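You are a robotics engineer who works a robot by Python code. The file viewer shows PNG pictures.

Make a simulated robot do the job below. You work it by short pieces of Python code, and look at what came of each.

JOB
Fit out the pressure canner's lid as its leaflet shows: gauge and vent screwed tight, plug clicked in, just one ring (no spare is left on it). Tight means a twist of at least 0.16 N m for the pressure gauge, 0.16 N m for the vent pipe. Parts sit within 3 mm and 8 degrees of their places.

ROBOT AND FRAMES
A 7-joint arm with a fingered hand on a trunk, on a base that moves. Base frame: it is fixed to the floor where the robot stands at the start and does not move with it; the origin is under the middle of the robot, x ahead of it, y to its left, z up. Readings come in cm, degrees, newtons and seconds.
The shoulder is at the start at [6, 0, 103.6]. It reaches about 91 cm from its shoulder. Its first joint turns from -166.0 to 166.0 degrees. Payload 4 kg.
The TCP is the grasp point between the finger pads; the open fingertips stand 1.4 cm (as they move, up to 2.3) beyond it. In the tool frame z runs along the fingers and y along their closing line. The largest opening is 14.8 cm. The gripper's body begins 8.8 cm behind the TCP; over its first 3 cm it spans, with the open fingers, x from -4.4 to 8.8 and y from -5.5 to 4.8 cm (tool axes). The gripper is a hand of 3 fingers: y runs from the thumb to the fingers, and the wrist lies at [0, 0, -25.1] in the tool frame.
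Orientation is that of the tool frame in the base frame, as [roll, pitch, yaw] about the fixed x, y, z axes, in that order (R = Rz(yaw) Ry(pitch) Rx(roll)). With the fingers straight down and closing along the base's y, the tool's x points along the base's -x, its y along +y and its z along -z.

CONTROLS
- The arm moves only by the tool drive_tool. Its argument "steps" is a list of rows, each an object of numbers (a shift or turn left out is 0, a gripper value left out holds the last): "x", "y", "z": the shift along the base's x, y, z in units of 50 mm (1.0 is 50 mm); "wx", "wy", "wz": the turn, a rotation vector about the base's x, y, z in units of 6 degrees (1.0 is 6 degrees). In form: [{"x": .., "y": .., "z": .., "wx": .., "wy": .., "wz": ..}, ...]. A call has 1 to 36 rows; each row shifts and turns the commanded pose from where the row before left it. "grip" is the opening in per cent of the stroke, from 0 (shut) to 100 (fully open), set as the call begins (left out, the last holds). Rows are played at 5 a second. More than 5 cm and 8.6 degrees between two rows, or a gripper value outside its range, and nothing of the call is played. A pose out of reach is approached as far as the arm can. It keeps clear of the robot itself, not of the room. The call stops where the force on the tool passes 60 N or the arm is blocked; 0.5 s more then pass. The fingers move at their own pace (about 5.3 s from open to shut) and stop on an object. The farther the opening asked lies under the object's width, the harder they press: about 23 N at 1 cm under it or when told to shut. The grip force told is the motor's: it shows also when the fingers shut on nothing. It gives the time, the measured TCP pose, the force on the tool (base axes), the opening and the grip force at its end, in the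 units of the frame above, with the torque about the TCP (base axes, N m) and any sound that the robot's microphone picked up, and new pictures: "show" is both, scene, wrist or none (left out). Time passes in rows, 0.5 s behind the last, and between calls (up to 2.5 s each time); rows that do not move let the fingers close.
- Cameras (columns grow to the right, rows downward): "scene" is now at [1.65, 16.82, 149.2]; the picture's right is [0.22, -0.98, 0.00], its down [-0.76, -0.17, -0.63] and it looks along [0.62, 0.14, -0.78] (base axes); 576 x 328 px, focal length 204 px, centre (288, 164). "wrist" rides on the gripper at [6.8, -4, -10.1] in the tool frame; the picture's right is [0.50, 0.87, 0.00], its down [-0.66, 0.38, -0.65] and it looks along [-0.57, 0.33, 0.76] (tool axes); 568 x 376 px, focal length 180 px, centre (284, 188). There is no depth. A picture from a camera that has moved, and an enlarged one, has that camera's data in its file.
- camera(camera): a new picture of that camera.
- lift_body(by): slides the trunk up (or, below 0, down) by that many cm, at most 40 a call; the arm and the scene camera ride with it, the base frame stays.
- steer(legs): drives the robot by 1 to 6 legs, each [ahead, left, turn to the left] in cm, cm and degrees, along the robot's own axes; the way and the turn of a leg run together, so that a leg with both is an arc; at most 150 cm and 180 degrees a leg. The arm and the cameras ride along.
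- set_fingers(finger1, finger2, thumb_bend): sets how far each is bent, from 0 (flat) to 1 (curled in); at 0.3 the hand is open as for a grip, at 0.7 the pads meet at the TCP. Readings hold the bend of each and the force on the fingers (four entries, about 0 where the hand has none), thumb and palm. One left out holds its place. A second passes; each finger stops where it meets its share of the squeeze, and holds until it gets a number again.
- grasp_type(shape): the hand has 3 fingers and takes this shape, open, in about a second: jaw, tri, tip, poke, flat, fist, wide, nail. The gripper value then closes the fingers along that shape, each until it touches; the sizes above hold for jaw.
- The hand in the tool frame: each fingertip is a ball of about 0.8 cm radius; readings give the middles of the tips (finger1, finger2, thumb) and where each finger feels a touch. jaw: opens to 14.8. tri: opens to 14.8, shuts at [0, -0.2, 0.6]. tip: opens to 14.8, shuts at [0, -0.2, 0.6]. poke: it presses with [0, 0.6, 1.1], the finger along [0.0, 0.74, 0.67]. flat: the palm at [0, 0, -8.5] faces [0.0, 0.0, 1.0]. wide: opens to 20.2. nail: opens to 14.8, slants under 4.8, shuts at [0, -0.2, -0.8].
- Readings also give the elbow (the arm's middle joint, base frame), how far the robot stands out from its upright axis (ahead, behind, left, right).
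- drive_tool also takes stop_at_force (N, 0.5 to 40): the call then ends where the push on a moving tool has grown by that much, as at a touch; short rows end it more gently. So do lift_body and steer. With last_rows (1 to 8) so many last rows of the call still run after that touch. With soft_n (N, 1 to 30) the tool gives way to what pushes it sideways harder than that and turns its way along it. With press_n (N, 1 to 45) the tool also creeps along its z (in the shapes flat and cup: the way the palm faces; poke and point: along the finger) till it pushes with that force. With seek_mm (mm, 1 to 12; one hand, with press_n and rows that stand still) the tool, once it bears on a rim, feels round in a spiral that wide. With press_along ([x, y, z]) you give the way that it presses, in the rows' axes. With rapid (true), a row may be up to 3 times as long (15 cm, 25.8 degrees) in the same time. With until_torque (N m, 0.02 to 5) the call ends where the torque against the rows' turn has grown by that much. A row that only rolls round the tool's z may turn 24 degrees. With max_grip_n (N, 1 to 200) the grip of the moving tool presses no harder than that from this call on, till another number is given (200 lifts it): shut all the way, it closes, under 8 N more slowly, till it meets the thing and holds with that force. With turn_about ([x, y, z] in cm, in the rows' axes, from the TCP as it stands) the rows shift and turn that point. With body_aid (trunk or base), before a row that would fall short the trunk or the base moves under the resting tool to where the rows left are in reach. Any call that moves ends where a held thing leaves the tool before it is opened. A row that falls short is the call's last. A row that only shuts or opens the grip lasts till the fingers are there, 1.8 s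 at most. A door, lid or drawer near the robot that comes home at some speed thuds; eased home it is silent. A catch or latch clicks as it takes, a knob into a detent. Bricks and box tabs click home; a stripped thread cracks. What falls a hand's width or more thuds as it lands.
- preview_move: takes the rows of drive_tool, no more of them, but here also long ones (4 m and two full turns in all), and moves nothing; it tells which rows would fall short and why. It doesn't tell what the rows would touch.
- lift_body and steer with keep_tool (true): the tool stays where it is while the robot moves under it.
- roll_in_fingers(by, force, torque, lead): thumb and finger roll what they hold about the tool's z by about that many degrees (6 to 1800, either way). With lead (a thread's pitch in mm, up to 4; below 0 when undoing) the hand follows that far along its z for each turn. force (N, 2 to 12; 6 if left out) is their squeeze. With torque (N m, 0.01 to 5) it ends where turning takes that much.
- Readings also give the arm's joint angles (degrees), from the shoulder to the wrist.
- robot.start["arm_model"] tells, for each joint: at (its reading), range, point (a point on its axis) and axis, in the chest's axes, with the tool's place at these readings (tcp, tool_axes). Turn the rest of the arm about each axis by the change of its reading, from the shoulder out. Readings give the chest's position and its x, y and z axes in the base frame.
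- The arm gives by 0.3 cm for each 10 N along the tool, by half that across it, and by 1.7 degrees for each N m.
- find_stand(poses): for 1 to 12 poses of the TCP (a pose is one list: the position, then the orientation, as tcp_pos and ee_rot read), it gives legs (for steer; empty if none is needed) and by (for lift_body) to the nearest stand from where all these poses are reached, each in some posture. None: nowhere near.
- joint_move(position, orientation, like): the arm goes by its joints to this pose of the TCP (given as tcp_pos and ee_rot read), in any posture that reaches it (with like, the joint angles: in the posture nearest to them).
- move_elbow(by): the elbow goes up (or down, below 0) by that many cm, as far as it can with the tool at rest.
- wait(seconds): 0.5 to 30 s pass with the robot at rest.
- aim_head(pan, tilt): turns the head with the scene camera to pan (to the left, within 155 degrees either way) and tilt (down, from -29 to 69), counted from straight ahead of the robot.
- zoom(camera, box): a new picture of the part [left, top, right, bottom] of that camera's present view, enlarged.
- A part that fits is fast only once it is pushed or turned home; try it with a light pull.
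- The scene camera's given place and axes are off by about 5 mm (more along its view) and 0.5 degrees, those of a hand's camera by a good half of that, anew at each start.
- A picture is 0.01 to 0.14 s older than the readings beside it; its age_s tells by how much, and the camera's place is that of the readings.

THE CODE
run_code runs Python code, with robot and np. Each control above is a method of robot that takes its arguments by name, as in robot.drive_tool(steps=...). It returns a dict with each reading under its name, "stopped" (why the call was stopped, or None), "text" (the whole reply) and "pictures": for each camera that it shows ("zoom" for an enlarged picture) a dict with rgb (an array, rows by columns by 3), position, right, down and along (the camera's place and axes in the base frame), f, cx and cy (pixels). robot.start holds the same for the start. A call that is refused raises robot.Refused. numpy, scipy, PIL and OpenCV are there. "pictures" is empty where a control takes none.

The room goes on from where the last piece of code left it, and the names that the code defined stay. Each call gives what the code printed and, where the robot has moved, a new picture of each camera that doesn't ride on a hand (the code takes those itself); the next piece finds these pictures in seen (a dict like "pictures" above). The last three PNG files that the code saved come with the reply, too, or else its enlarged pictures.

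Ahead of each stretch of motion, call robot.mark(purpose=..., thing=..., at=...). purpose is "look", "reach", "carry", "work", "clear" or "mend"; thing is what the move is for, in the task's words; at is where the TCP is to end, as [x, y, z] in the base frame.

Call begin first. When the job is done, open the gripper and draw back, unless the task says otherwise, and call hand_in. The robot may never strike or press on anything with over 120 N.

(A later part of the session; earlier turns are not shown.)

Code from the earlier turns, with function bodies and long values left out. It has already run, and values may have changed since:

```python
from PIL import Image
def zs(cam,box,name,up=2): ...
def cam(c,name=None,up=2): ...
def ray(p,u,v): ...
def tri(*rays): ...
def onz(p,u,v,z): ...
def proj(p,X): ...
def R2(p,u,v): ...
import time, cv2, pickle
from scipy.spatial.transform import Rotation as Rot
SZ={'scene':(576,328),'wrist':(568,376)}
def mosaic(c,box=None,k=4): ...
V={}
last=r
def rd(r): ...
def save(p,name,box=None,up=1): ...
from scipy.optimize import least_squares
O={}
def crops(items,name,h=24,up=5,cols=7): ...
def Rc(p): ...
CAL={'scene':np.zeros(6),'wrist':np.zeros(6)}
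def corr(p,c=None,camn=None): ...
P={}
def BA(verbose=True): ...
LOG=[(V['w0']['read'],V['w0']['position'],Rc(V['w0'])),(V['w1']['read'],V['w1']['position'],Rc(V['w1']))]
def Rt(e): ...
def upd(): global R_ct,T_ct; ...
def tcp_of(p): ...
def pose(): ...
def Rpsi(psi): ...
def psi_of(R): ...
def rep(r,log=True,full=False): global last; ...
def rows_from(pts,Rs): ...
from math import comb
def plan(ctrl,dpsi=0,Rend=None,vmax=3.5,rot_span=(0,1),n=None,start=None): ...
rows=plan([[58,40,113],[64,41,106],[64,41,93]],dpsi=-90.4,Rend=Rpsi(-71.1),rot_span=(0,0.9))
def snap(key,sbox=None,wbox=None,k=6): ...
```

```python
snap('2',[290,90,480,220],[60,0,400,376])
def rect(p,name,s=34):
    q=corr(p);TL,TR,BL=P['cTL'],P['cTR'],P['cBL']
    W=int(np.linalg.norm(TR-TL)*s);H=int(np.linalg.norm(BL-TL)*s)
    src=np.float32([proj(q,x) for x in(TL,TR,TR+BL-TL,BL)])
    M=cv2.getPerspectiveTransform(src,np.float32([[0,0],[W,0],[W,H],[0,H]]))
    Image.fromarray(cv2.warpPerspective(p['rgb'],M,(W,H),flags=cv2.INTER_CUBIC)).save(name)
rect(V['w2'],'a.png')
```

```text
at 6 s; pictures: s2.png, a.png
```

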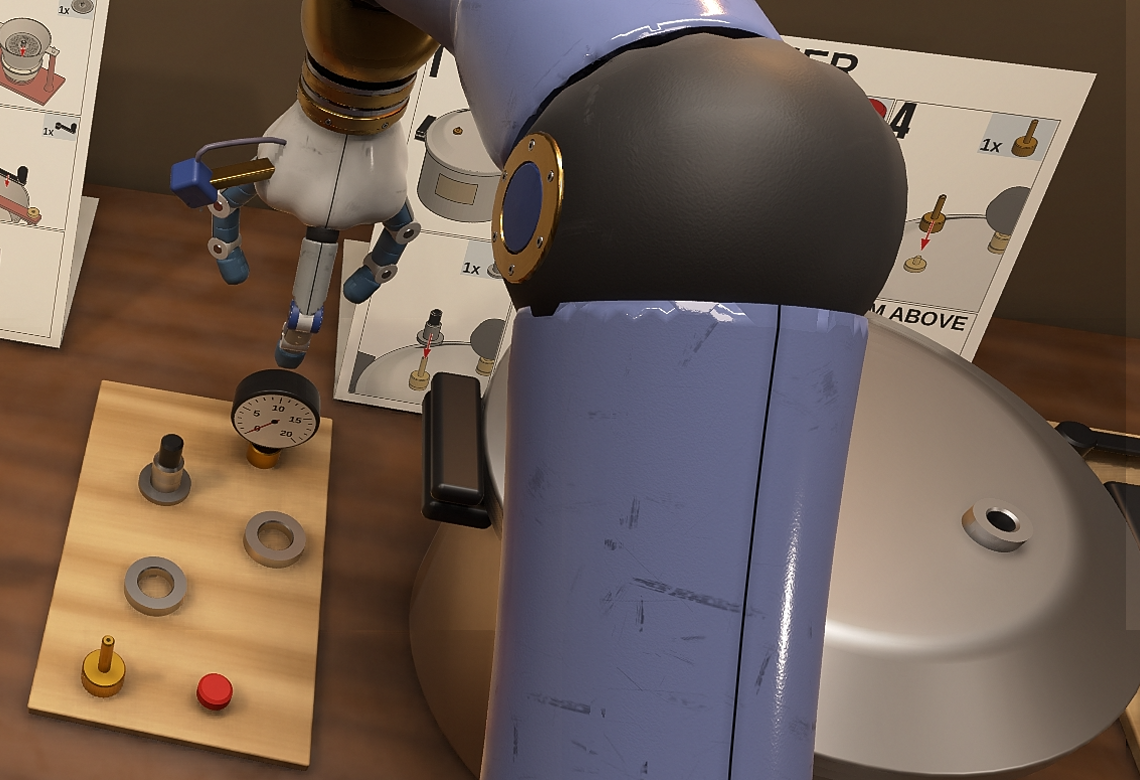

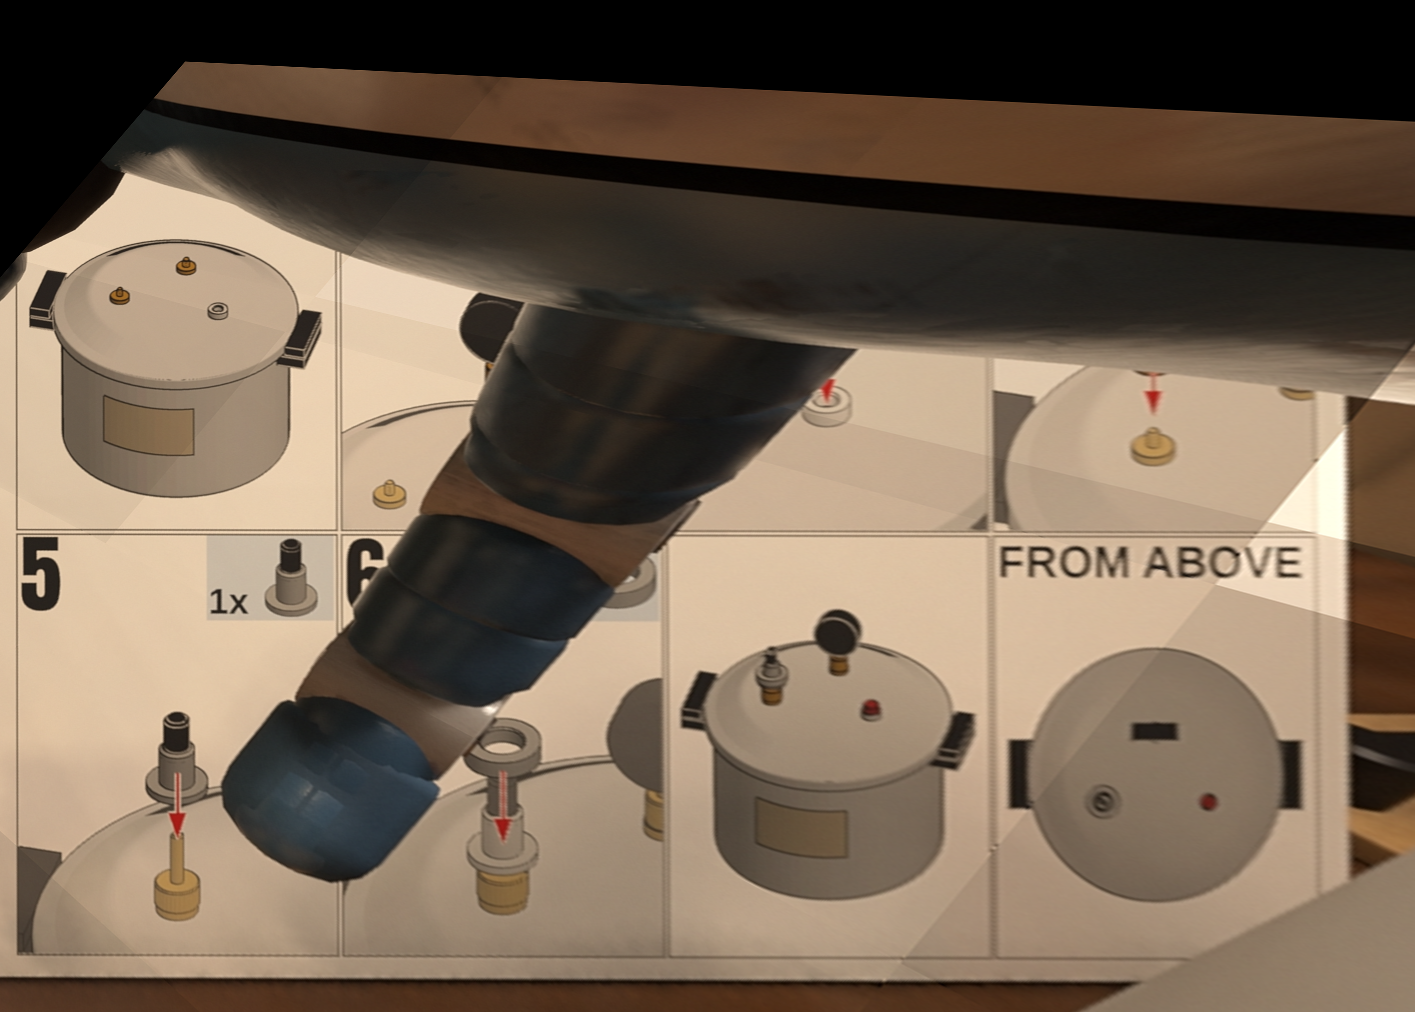

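View /workdir/runs/start0/w2.png

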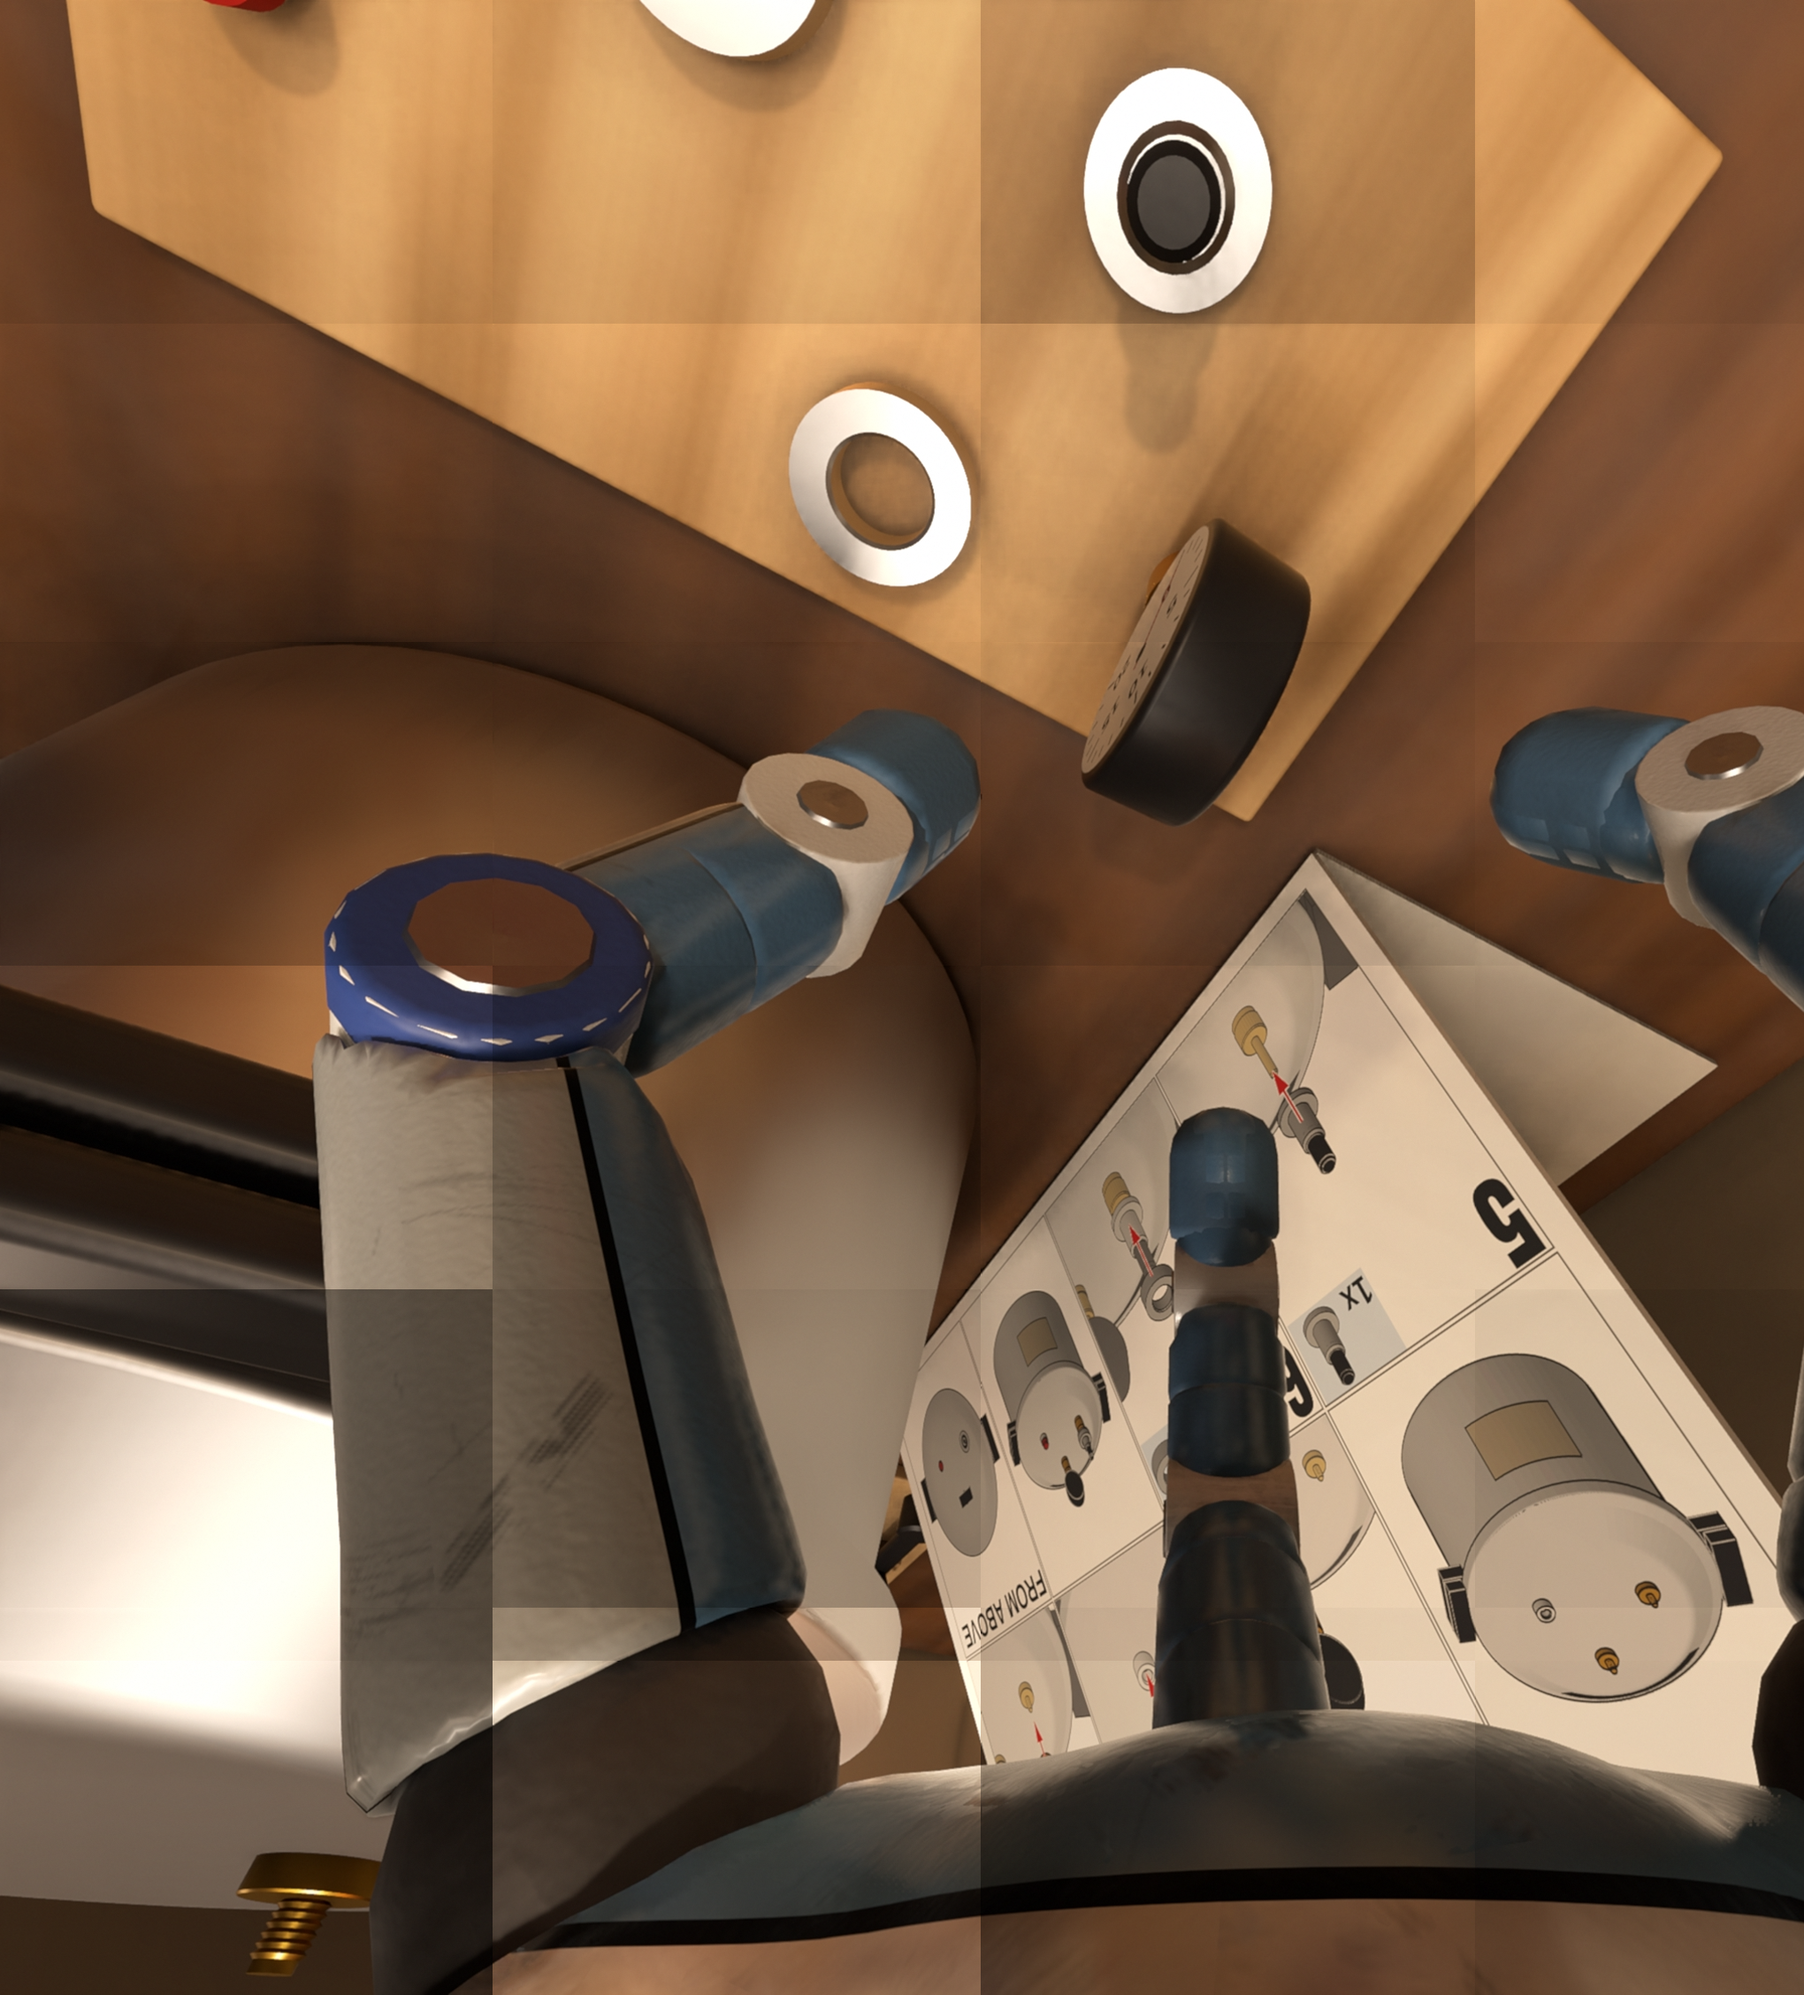

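```python
from scipy.ndimage import map_coordinates,gaussian_filter
def circ(c,r,nrm=(0,0,1),th=None):
    nrm=np.array(nrm,float);nrm/=np.linalg.norm(nrm)
    a=np.array([1.,0,0]) if abs(nrm[2])>0.7 else np.cross([0,0,1.],nrm)
    a=a-nrm*(a@nrm);a/=np.linalg.norm(a);b=np.cross(nrm,a)
    th=np.linspace(0,2*np.pi,90,endpoint=False) if th is None else th
    return np.array(c)+r*(np.cos(th)[:,None]*a+np.sin(th)[:,None]*b)
def edges(p,uv,nr,w):
    lo=np.maximum(uv.min(0)-w-8,0).astype(int);hi=(uv.max(0)+w+8).astype(int)
    img=gaussian_filter(p['rgb'][lo[1]:hi[1],lo[0]:hi[0]].astype(float),(0.7,0.7,0))
    s=np.arange(-w,w+.01,0.25);q=uv[:,None]+s[None,:,None]*nr[:,None]-lo-0.5
    prof=np.stack([map_coordinates(img[...,c],[q[...,1],q[...,0]],order=3,mode='nearest') for c in range(3)],-1)
    g=np.linalg.norm(np.gradient(prof,axis=1),axis=-1);i=g.argmax(1)
    ok=(i>0)&(i<len(s)-1)&(g.max(1)>0.6)
    return (uv+s[i][:,None]*nr),ok
def fitc(p,c,r,w=(5,3,2),th=None,fixr=False):
    q=corr(p);c=np.array(c,float)
    for ww in w:
        th0=np.linspace(0,2*np.pi,90,endpoint=False) if th is None else np.radians(np.linspace(th[0],th[1],70))
        uv=proj(q,circ(c,r,th=th0));tg=proj(q,circ(c,r,th=th0+1e-3))-uv;tg/=np.linalg.norm(tg,axis=1)[:,None]
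        nr=np.stack([tg[:,1],-tg[:,0]],1);e,ok=edges(p,uv,nr,ww)
        f=lambda x:np.r_[((proj(q,circ([x[0],x[1],c[2]],x[2],th=th0))-e)*nr).sum(1)[ok],(x[2]-r)*(1e4 if fixr else 0)]
        s=least_squares(f,[c[0],c[1],r],loss='cauchy',f_scale=0.5);c[:2]=s.x[:2];r=s.x[2]
    return c,r,proj(q,c),float(np.mean(np.abs(s.fun)<0.7))
def overlay(items,name,size=520,cols=3):
    tiles=[]
    for p,curves in items:
        p=V[p] if isinstance(p,str) else p;q=corr(p)
        uvs=[proj(q,c) for c in curves];A=np.vstack(uvs);m=(A.min(0)+A.max(0))/2;h=int(max(A.max(0)-A.min(0))*0.62+6)
        x0,y0=int(m[0])-h,int(m[1])-h;up=size/(2*h)
        t=np.array(Image.fromarray(p['rgb']).crop((x0,y0,x0+2*h,y0+2*h)).resize((size,size),Image.BICUBIC))
        for uv,col in zip(uvs,[(0,255,0),(0,220,255),(255,0,255),(255,255,0)]*5):
            for u,v in uv: cv2.circle(t,(int(((u-x0)*up-.5)*16),int(((v-y0)*up-.5)*16)),12,col,-1,cv2.LINE_AA,4)
        tiles.append(t)
    cols=min(cols,len(tiles))
    while len(tiles)%cols: tiles.append(np.zeros_like(tiles[0]))
    Image.fromarray(np.vstack([np.hstack(tiles[i:i+cols]) for i in range(0,len(tiles),cols)])).save(name)
k=2040/1823
O['w2']={n:(u*k,v*k) for n,(u,v) in dict(bNR=(94,214),bFL=(1743,158),bFR=(1263,831),ring2=(890,498),weight=(1186,206),cBL=(1326,865),vstud=(273,1994)).items()}
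O['s2']=dict(cTR=(1096.5,73),sock=(1003,519))
BA()
crops([(k,n,[uv,proj(corr(V[k]),P[n])]) for k in('w2','s2') for n,uv in O[k].items()],'b.png',h=30,up=4,cols=5)
```

```text
rms 33.92195388480643 [('s0', 'vstud', array([-43.6, -23.7])), ('w0', 'vstud', array([-50.6,   0.6])), ('w1', 'vstud', array([ -1.7, 100.9])), ('w2', 'vstud', array([  -0.9, -384.9]))]
scene [ 0.657 -0.111 -0.044 -0.601  0.441  0.355] [0.095 0.213 0.237 0.091 0.053 0.039]
wrist [-0.822  0.061  0.221  0.064  0.024  0.078] [0.069 0.194 0.23  0.067 0.056 0.054]
bFL [64.472 53.979 77.288] [0.039 0.049 0.306]
bFR [70.159 37.072 77.267] [0.048 0.041 0.306]
bNL [37.235 44.866 77.263] [0.038 0.047 0.304]
bNR [42.883 27.901 77.298] [0.028 0.028 0.299]
cBL [72.544 37.731 76.964] [0.079 0.048 0.324]
cTL [ 86.957  42.635 102.672] [0.128 0.062 0.322]
cTR [100.268   2.896 102.662] [0.137 0.042 0.324]
dial [62.914 39.854 82.669] [0.088 0.064 0.324]
plug [43.887 34.977 78.945] [0.043 0.062 0.314]
ring1 [49.293 41.824 78.331] [0.049 0.061 0.311]
ring2 [57.047 36.42  78.399] [0.029 0.039 0.305]
sock [ 60.047   4.248 100.725] [0.07  0.03  0.308]
tBL [52.741 98.492 76.794] [0.085 0.176 0.332]
tBR [66.17  58.752 76.748] [0.087 0.094 0.319]
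tTL [ 67.078 103.293 102.725] [0.108 0.156 0.314]
tTR [ 80.46   63.494 102.726] [0.119 0.103 0.314]
vent [41.519 41.74  82.315] [0.039 0.055 0.306]
vstud [61.731 20.094 97.555] [0.028 0.07  0.301]
weight [57.67  45.162 82.438] [0.031 0.047 0.302]
at 6 s; pictures: b.png
```

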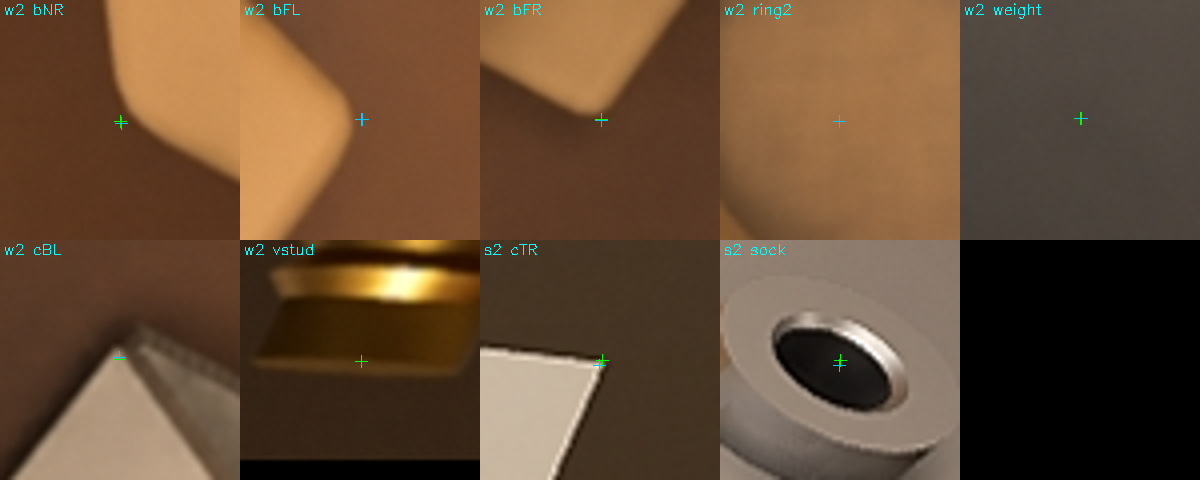

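```python
u,v=O['w2'].pop('vstud');O['w2']['gstud']=(u-0.5,v+1.2)
u,v=O['w2']['cBL'];O['w2']['cBL']=(u,v-2.5)
O['s2']=dict(cTR=(1097,73.5),sock=(1003,519.3))
BA(False)
c,r,uv,q=fitc(V['w2'],P['ring2'],2.15,w=(10,4,2));print(c,r,uv,q);O['w2']['ring2']=tuple(uv);it=[('w2',[circ(c,r)])]
c,r,uv,q=fitc(V['w2'],P['weight'],0.6,w=(6,3,2));print(c,r,uv,q);O['w2']['weight']=tuple(uv);it+=[('w2',[circ(c,r)])]
BA()
def sph(p,c,r):
    o=corr(p)['position'];return circ(c,r,c-o)
for k in('w2','s2','w1','s1'):
    X,R=tcp_of(V['w'+k[1:]]);tips=[X+R@t for t in np.array(V[k]['read']['fingertips'])]
    it.append((k,[sph(V[k],t,0.8) for t in tips]))
overlay(it,'a.png',size=600)
```

```text
rms 0.4547438014673447 []
scene [ 0.453  0.142 -0.23  -0.372  0.508  0.267] [0.08  0.201 0.23  0.075 0.047 0.033]
wrist [-0.494  0.04   0.036 -0.134 -0.207 -0.103] [0.05  0.19  0.222 0.058 0.043 0.043]
[57.152 36.533 78.407] 2.111317421609258 [996.393 558.241] 1.0
[57.764 45.373 82.449] 0.6088264419118847 [1327.432  230.355] 1.0
rms 0.45425506107950314 []
scene [ 0.454  0.143 -0.23  -0.371  0.507  0.266] [0.08  0.201 0.23  0.075 0.047 0.033]
wrist [-0.493  0.039  0.034 -0.135 -0.207 -0.104] [0.05  0.19  0.222 0.058 0.043 0.043]
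bFL [64.556 54.152 77.375] [0.034 0.04  0.299]
bFR [70.297 37.213 77.338] [0.044 0.036 0.299]
bNL [37.187 44.943 77.35 ] [0.035 0.045 0.297]
bNR [42.876 27.974 77.38 ] [0.025 0.025 0.292]
cBL [72.667 37.899 76.98 ] [0.07  0.039 0.313]
cTL [ 86.603  42.633 103.123] [0.116 0.064 0.306]
cTR [100.043   2.978 103.147] [0.141 0.039 0.307]
dial [62.828 39.932 82.914] [0.087 0.062 0.315]
gstud [ 66.364  13.605 101.642] [0.03  0.057 0.295]
plug [43.839 35.054 79.061] [0.039 0.057 0.305]
ring1 [49.256 41.911 78.454] [0.046 0.056 0.303]
ring2 [57.151 36.532 78.401] [0.024 0.034 0.298]
sock [ 59.791   4.359 101.043] [0.059 0.024 0.297]
tBL [52.722 98.658 76.888] [0.082 0.168 0.323]
tBR [66.182 58.884 76.893] [0.082 0.09  0.31 ]
tTL [ 66.881 103.376 102.961] [0.099 0.148 0.304]
tTR [ 80.341  63.636 102.965] [0.113 0.092 0.303]
vent [41.454 41.819 82.413] [0.036 0.05  0.298]
vstud [ 55.553  17.185 101.708] [0.06  0.029 0.298]
weight [57.762 45.374 82.446] [0.024 0.035 0.296]
at 6 s; pictures: a.png
```

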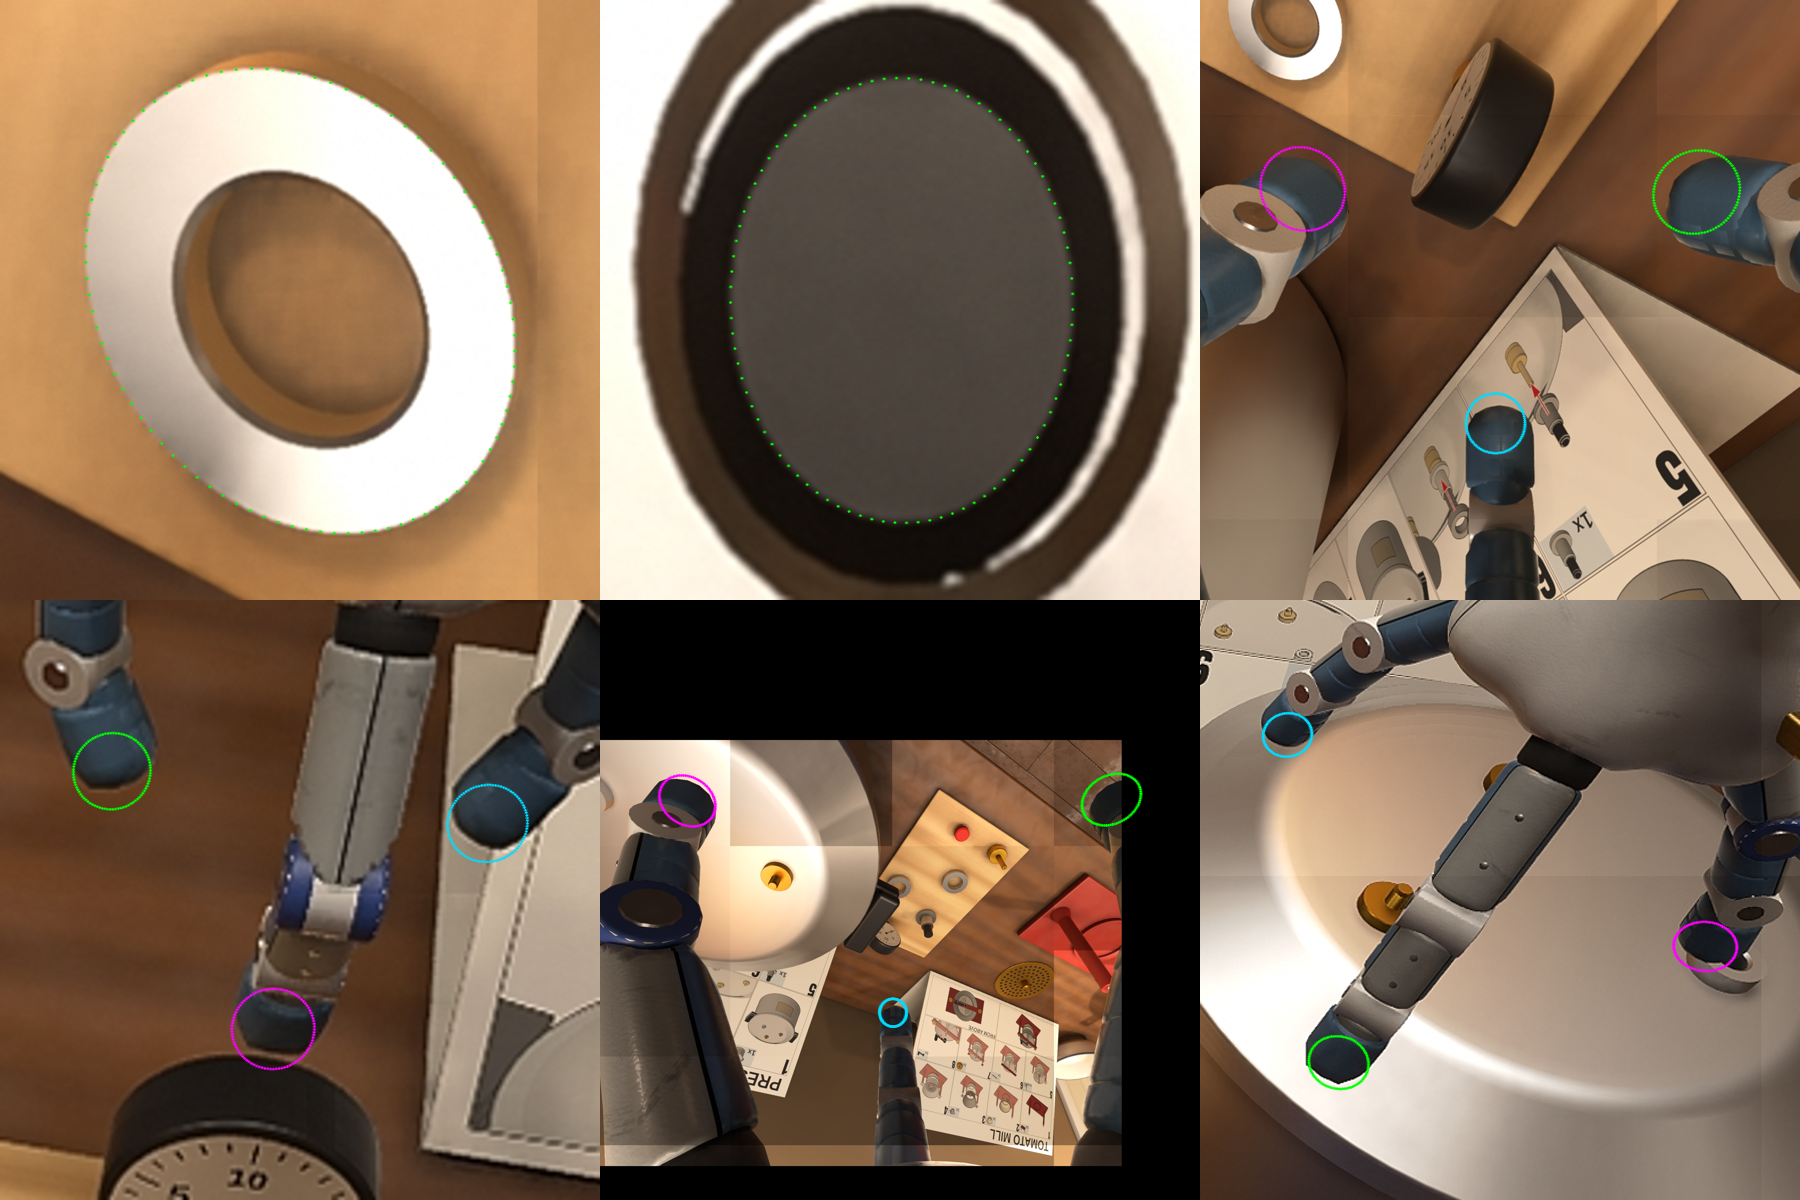

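```python
ZOFF=0.35
def BA(verbose=True):
    names=sorted({n for k in O for n in O[k] if sum(n in O[j] for j in O)>=2})
    X0=[tri(*[ray(corr(V[k]),*O[k][n]) for k in O if n in O[k]])[0] for n in names]
    def res(x,det=False):
        c={'scene':x[:6],'wrist':x[6:12]};X=dict(zip(names,x[12:].reshape(-1,3)));out=[];D=[]
        for k in O:
            q=corr(V[k],c[V[k]['cam']])
            for n,uv in O[k].items():
                if n in X:
                    e=proj(q,X[n])-uv;out+=list(e/0.8);D.append((k,n,e))
        out+=list(x[:6]/np.array([.4,.4,.6,.4,.4,.4]))+list(x[6:12]/np.array([.4,.4,.4,.25,.25,.25]))
        bz=[X[n][2] for n in('bNL','bNR','bFL','bFR')];out+=list((bz-np.mean(bz))/0.05)
        out+=[(X['cTL'][2]-X['cTR'][2])/0.03,(X['tTL'][2]-X['tTR'][2])/0.03,(x[6:9]@R_ct[:,2]-ZOFF)/0.02]
        return D if det else np.array(out)
    s=least_squares(res,np.r_[CAL['scene'],CAL['wrist'],np.ravel(X0)],loss='soft_l1',f_scale=1.5)
    CAL['scene'],CAL['wrist']=s.x[:6],s.x[6:12]
    sd=np.sqrt(np.diag(np.linalg.inv(s.jac.T@s.jac)))
    P.update(zip(names,s.x[12:].reshape(-1,3)))
    D=res(s.x,True)
    print('rms',np.sqrt(np.mean([e**2 for _,_,e in D])),[(k,n,e.round(1)) for k,n,e in D if np.abs(e).max()>2])
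    print('scene',s.x[:6],sd[:6]);print('wrist',s.x[6:12],sd[6:12])
    if verbose:
        for i,n in enumerate(names):
            if n[0] not in 'ct': print(n,P[n],sd[12+3*i:15+3*i])
BA()
it=[]
for k in('w2','s2'):
    X,R=tcp_of(V['w'+k[1:]]);tips=[X+R@t for t in np.array(V[k]['read']['fingertips'])]
    it.append((k,[sph(V[k],t,0.8) for t in tips]))
ZB=np.mean([P[n][2] for n in('bNL','bNR','bFL','bFR')])
print(ZB,np.degrees(np.arctan2(*(P['bFR']-P['bNR'])[1::-1])))
def gauge_curves(c,yaw,T=2.2,Rr=3.1,zb=None):
    n=np.array([np.cos(np.radians(yaw)),np.sin(np.radians(yaw)),0]);c=np.array(c)
    return [circ(c-n*T/2,Rr,n),circ(c+n*T/2,Rr,n),circ([c[0],c[1],ZB if zb is None else zb],1.2)]
nn=np.array([np.cos(np.radians(18.6)),np.sin(np.radians(18.6)),0])
g=P['dial']+nn*1.1
for k in('w2','s2','w1','s0'): it.append((k,gauge_curves(g,18.6)))
overlay(it,'a.png',size=600)
```

```text
rms 0.4545858309773719 []
scene [ 0.457  0.347  0.041 -0.382  0.506  0.269] [0.08  0.109 0.049 0.076 0.047 0.033]
wrist [-0.497 -0.187  0.301 -0.131 -0.203 -0.102] [0.05  0.031 0.029 0.059 0.043 0.043]
bFL [64.554 54.15  77.026] [0.034 0.04  0.073]
bFR [70.295 37.211 76.988] [0.044 0.036 0.072]
bNL [37.187 44.943 77.001] [0.035 0.045 0.065]
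bNR [42.875 27.973 77.031] [0.025 0.025 0.04 ]
dial [62.828 39.931 82.564] [0.087 0.062 0.122]
gstud [ 66.362  13.603 101.29 ] [0.03  0.057 0.046]
plug [43.838 35.053 78.712] [0.039 0.057 0.095]
ring1 [49.256 41.91  78.106] [0.046 0.056 0.088]
ring2 [57.149 36.53  78.053] [0.024 0.034 0.073]
sock [ 59.795   4.358 100.692] [0.059 0.024 0.058]
vent [41.454 41.819 82.065] [0.036 0.05  0.072]
vstud [ 55.555  17.184 101.357] [0.06  0.029 0.065]
weight [57.759 45.371 82.099] [0.024 0.035 0.063]
77.01157991859336 18.61911438702912
at 6 s; pictures: a.png
```

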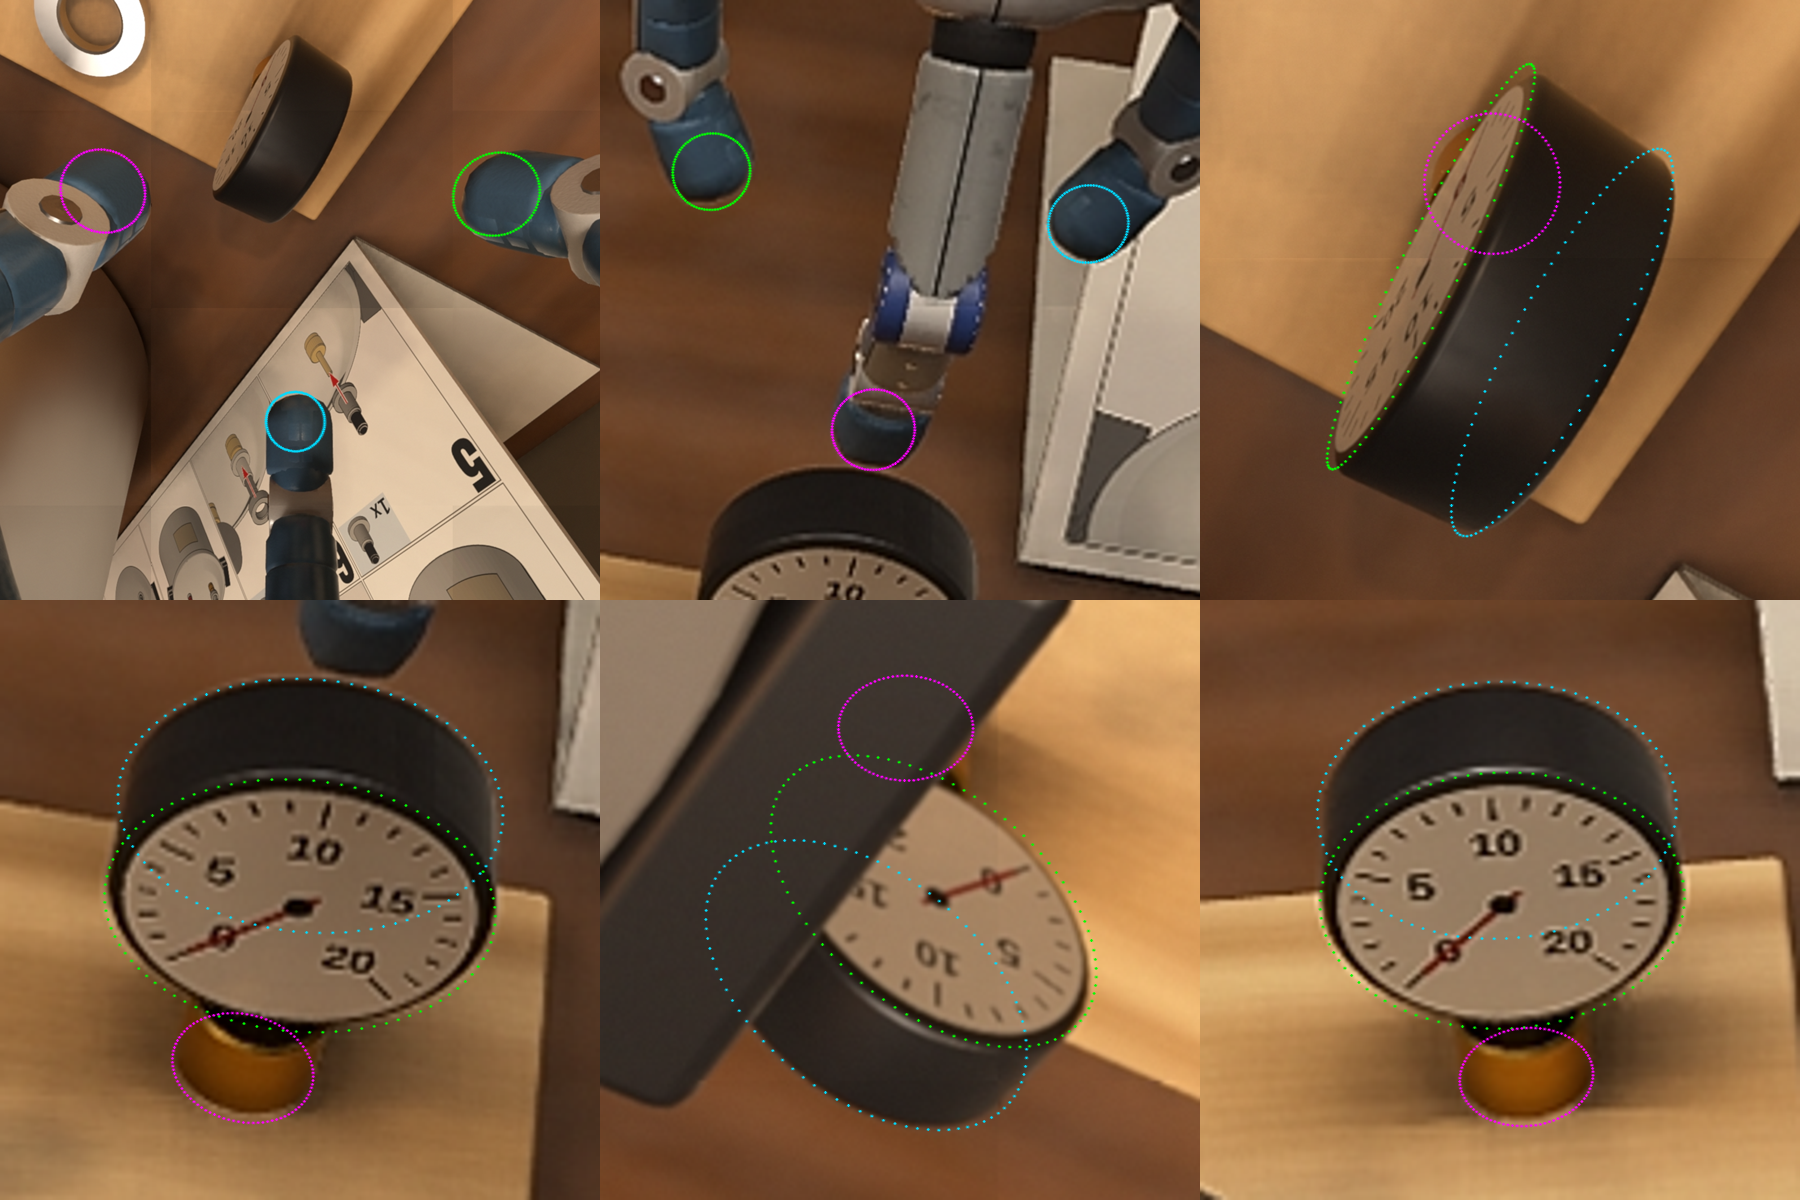

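```python
G=np.array([63.92,40.30,82.5]);YAW=18.6
T=G+nn*0.63;T[2]=82.7
robot.mark(purpose='reach',thing='pressure gauge',at=T.round(1).tolist())
rows=plan([[T[0],T[1],90],[T[0],T[1],88],T],Rend=Rpsi(YAW-90),vmax=2.0)
rep(robot.drive_tool(steps=rows,grip=38))
def look(c,X,hw,k=6):
    p=robot.camera(camera=c)['pictures'][c];p['cam']=c
    u,v=proj(corr(p),X);W,H=SZ[c];hw=np.broadcast_to(hw,2)
    m=mosaic(c,[int(max(0,u-hw[0])),int(max(0,v-hw[1])),int(min(W,u+hw[0])),int(min(H,v+hw[1]))],k);m['read']=rd(last);return m
w=look('wrist',G,60);s=look('scene',G,(40,25))
overlay([(w,gauge_curves(G,YAW,Rr=3.0)),(s,gauge_curves(G,YAW,Rr=3.0))],'a.png',size=750)
```

```text
time: 7.7 | tcp_pos: [64.59, 40.49, 82.57] | ee_rot: [-179.9, 0.2, 108.5] | contact_force: [0.3, 0.3, 0.1] | moment: [-0.03, -0.01, -0.02] | width: 5.52 | grasp_force: 0.0 | bend: [0.55, 0.55, 0.55] | finger forces: [0.0, 0.1, 0.0, 0.0, 0.1, 0.0] | fingertips: [[3.15, 1.79, 0.54], [-3.14, 1.74, 0.6], [0.04, -3.59, 0.63]] | joint angles: [-5.9, 48.5, 3.6, 76.2, -3.5, 55.6, 11.0] | joints allow a turn about the tool's z of: [190.0, -210.0] | trunk travel left (down, up): [-47.1, 11.9]
  -> tcp [64.49 40.51 82.68] psi -71.40 zaxis [-0.    -0.004 -1.   ] stopped: None
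at 8 s; pictures: scene, a.png
```

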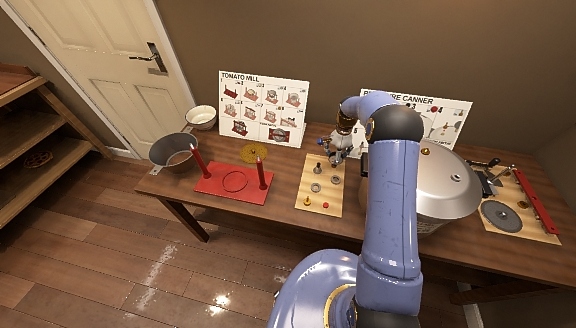

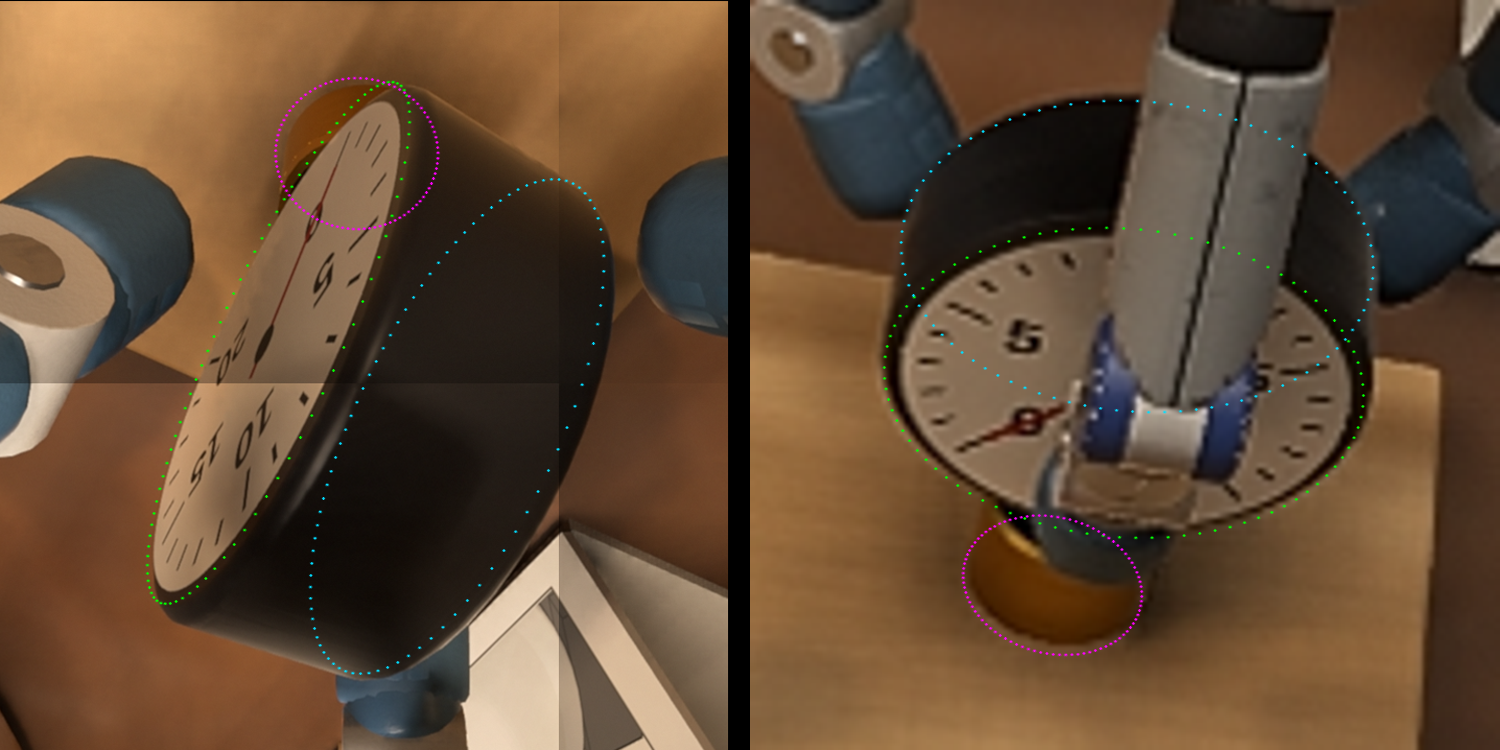

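```python
V['w3']=w;V['s3']=mosaic('scene',[405,130,480,195],6)
rep(robot.drive_tool(steps=[{}]*6,grip=0,max_grip_n=7.5))
w=look('wrist',G,60);s=look('scene',G,(40,25))
overlay([(w,gauge_curves(G,YAW,Rr=3.0)),(s,gauge_curves(G,YAW,Rr=3.0))],'a.png',size=750)
gs=P['gstud']
overlay([(k,[circ(gs,0.3),circ(gs-[0,0,1.1],1.3)]) for k in('s0','s3','w2')],'b.png')
```

```text
time: 10.5 | tcp_pos: [64.58, 40.48, 82.6] | ee_rot: [-179.9, 0.2, 108.5] | contact_force: [-0.3, 0.5, 0.3] | mean force: [-0.22, -0.19, 0.23] | moment: [-0.05, 0.03, 0.03] | width: 2.92 | grasp_force: 7.7 | bend: [0.66, 0.66, 0.61] | finger forces: [4.5, 3.8, 0.1, 0.1, 9.1, 0.0] | fingertips: [[1.3, 1.09, 0.43], [-1.37, 0.99, 0.41], [-0.02, -2.37, 0.56]] | touch: [[1.25, 0.47, 0.42], [-1.44, 0.49, 0.35], [-0.07, -1.95, 0.65]] | joint angles: [-5.9, 48.5, 3.6, 76.2, -3.5, 55.6, 10.9] | joints allow a turn about the tool's z of: [190.0, -210.0] | trunk travel left (down, up): [-47.1, 11.9]
  -> tcp [64.5  40.5  82.69] psi -71.42 zaxis [-0.    -0.004 -1.   ] stopped: None
at 11 s; pictures: scene, a.png, b.png
```

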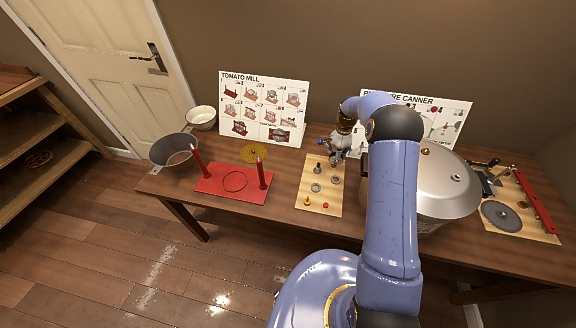

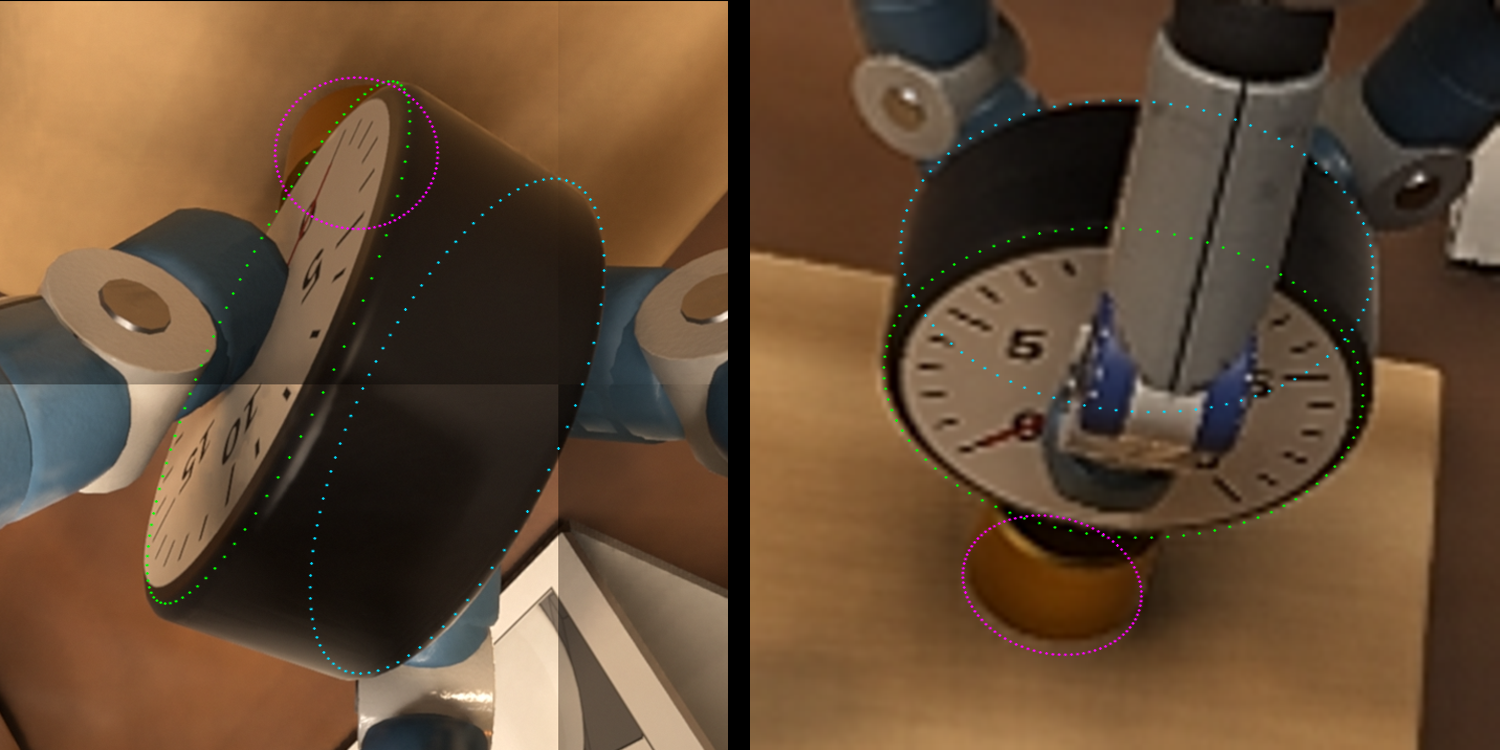

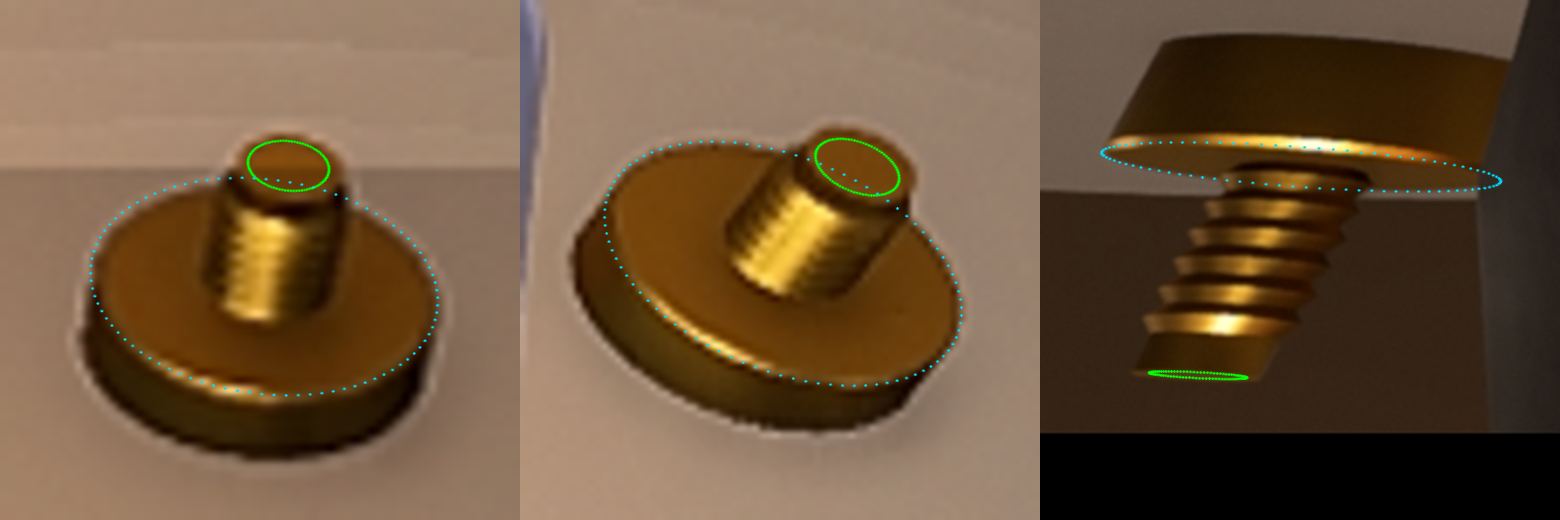

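```python
X,R=pose();nut_t=R.T@(np.array([G[0],G[1],ZB])-X);print(nut_t)
PSI0=80
T=gs+[0,0,1.6]-Rpsi(PSI0)@nut_t
rows=plan([[X[0],X[1],104],[60,38,116],[T[0],T[1],117],T],dpsi=PSI0+71.4,Rend=Rpsi(PSI0),rot_span=(0.12,0.95),vmax=3)
print(len(rows));print(plan.pts.round(1));print(robot.preview_move(steps=rows)['text'])
```

```text
[ 0.016 -0.602  5.676]
25
[[ 64.5  40.5  82.7]
 [ 64.5  40.5  82.9]
 [ 64.5  40.5  83.6]
 [ 64.5  40.5  84.7]
 [ 64.5  40.5  86.2]
 [ 64.4  40.4  88.2]
 [ 64.3  40.3  90.6]
 [ 64.1  40.   93.3]
 [ 63.9  39.7  96. ]
 [ 63.7  39.1  98.7]
 [ 63.5  38.3 101.3]
 [ 63.4  37.2 103.8]
 [ 63.2  35.9 106.2]
 [ 63.2  34.1 108.3]
 [ 63.2  32.1 110.1]
 [ 63.3  29.7 111.5]
 [ 63.5  27.2 112.6]
 [ 63.8  24.6 113.2]
 [ 64.2  21.9 113.5]
 [ 64.7  19.2 113.2]
 [ 65.1  16.9 112.6]
 [ 65.4  15.2 111.6]
 [ 65.7  14.2 110.4]
 [ 65.7  13.8 109.4]
 [ 65.8  13.7 108.8]
 [ 65.8  13.7 108.6]]
every row is in reach
fingertips at the last pose, as now bent (base frame): [[64.6, 12.6, 108.1], [65.0, 15.3, 108.1], [68.2, 13.3, 107.9]]
at 11 s; pictures: scene
```

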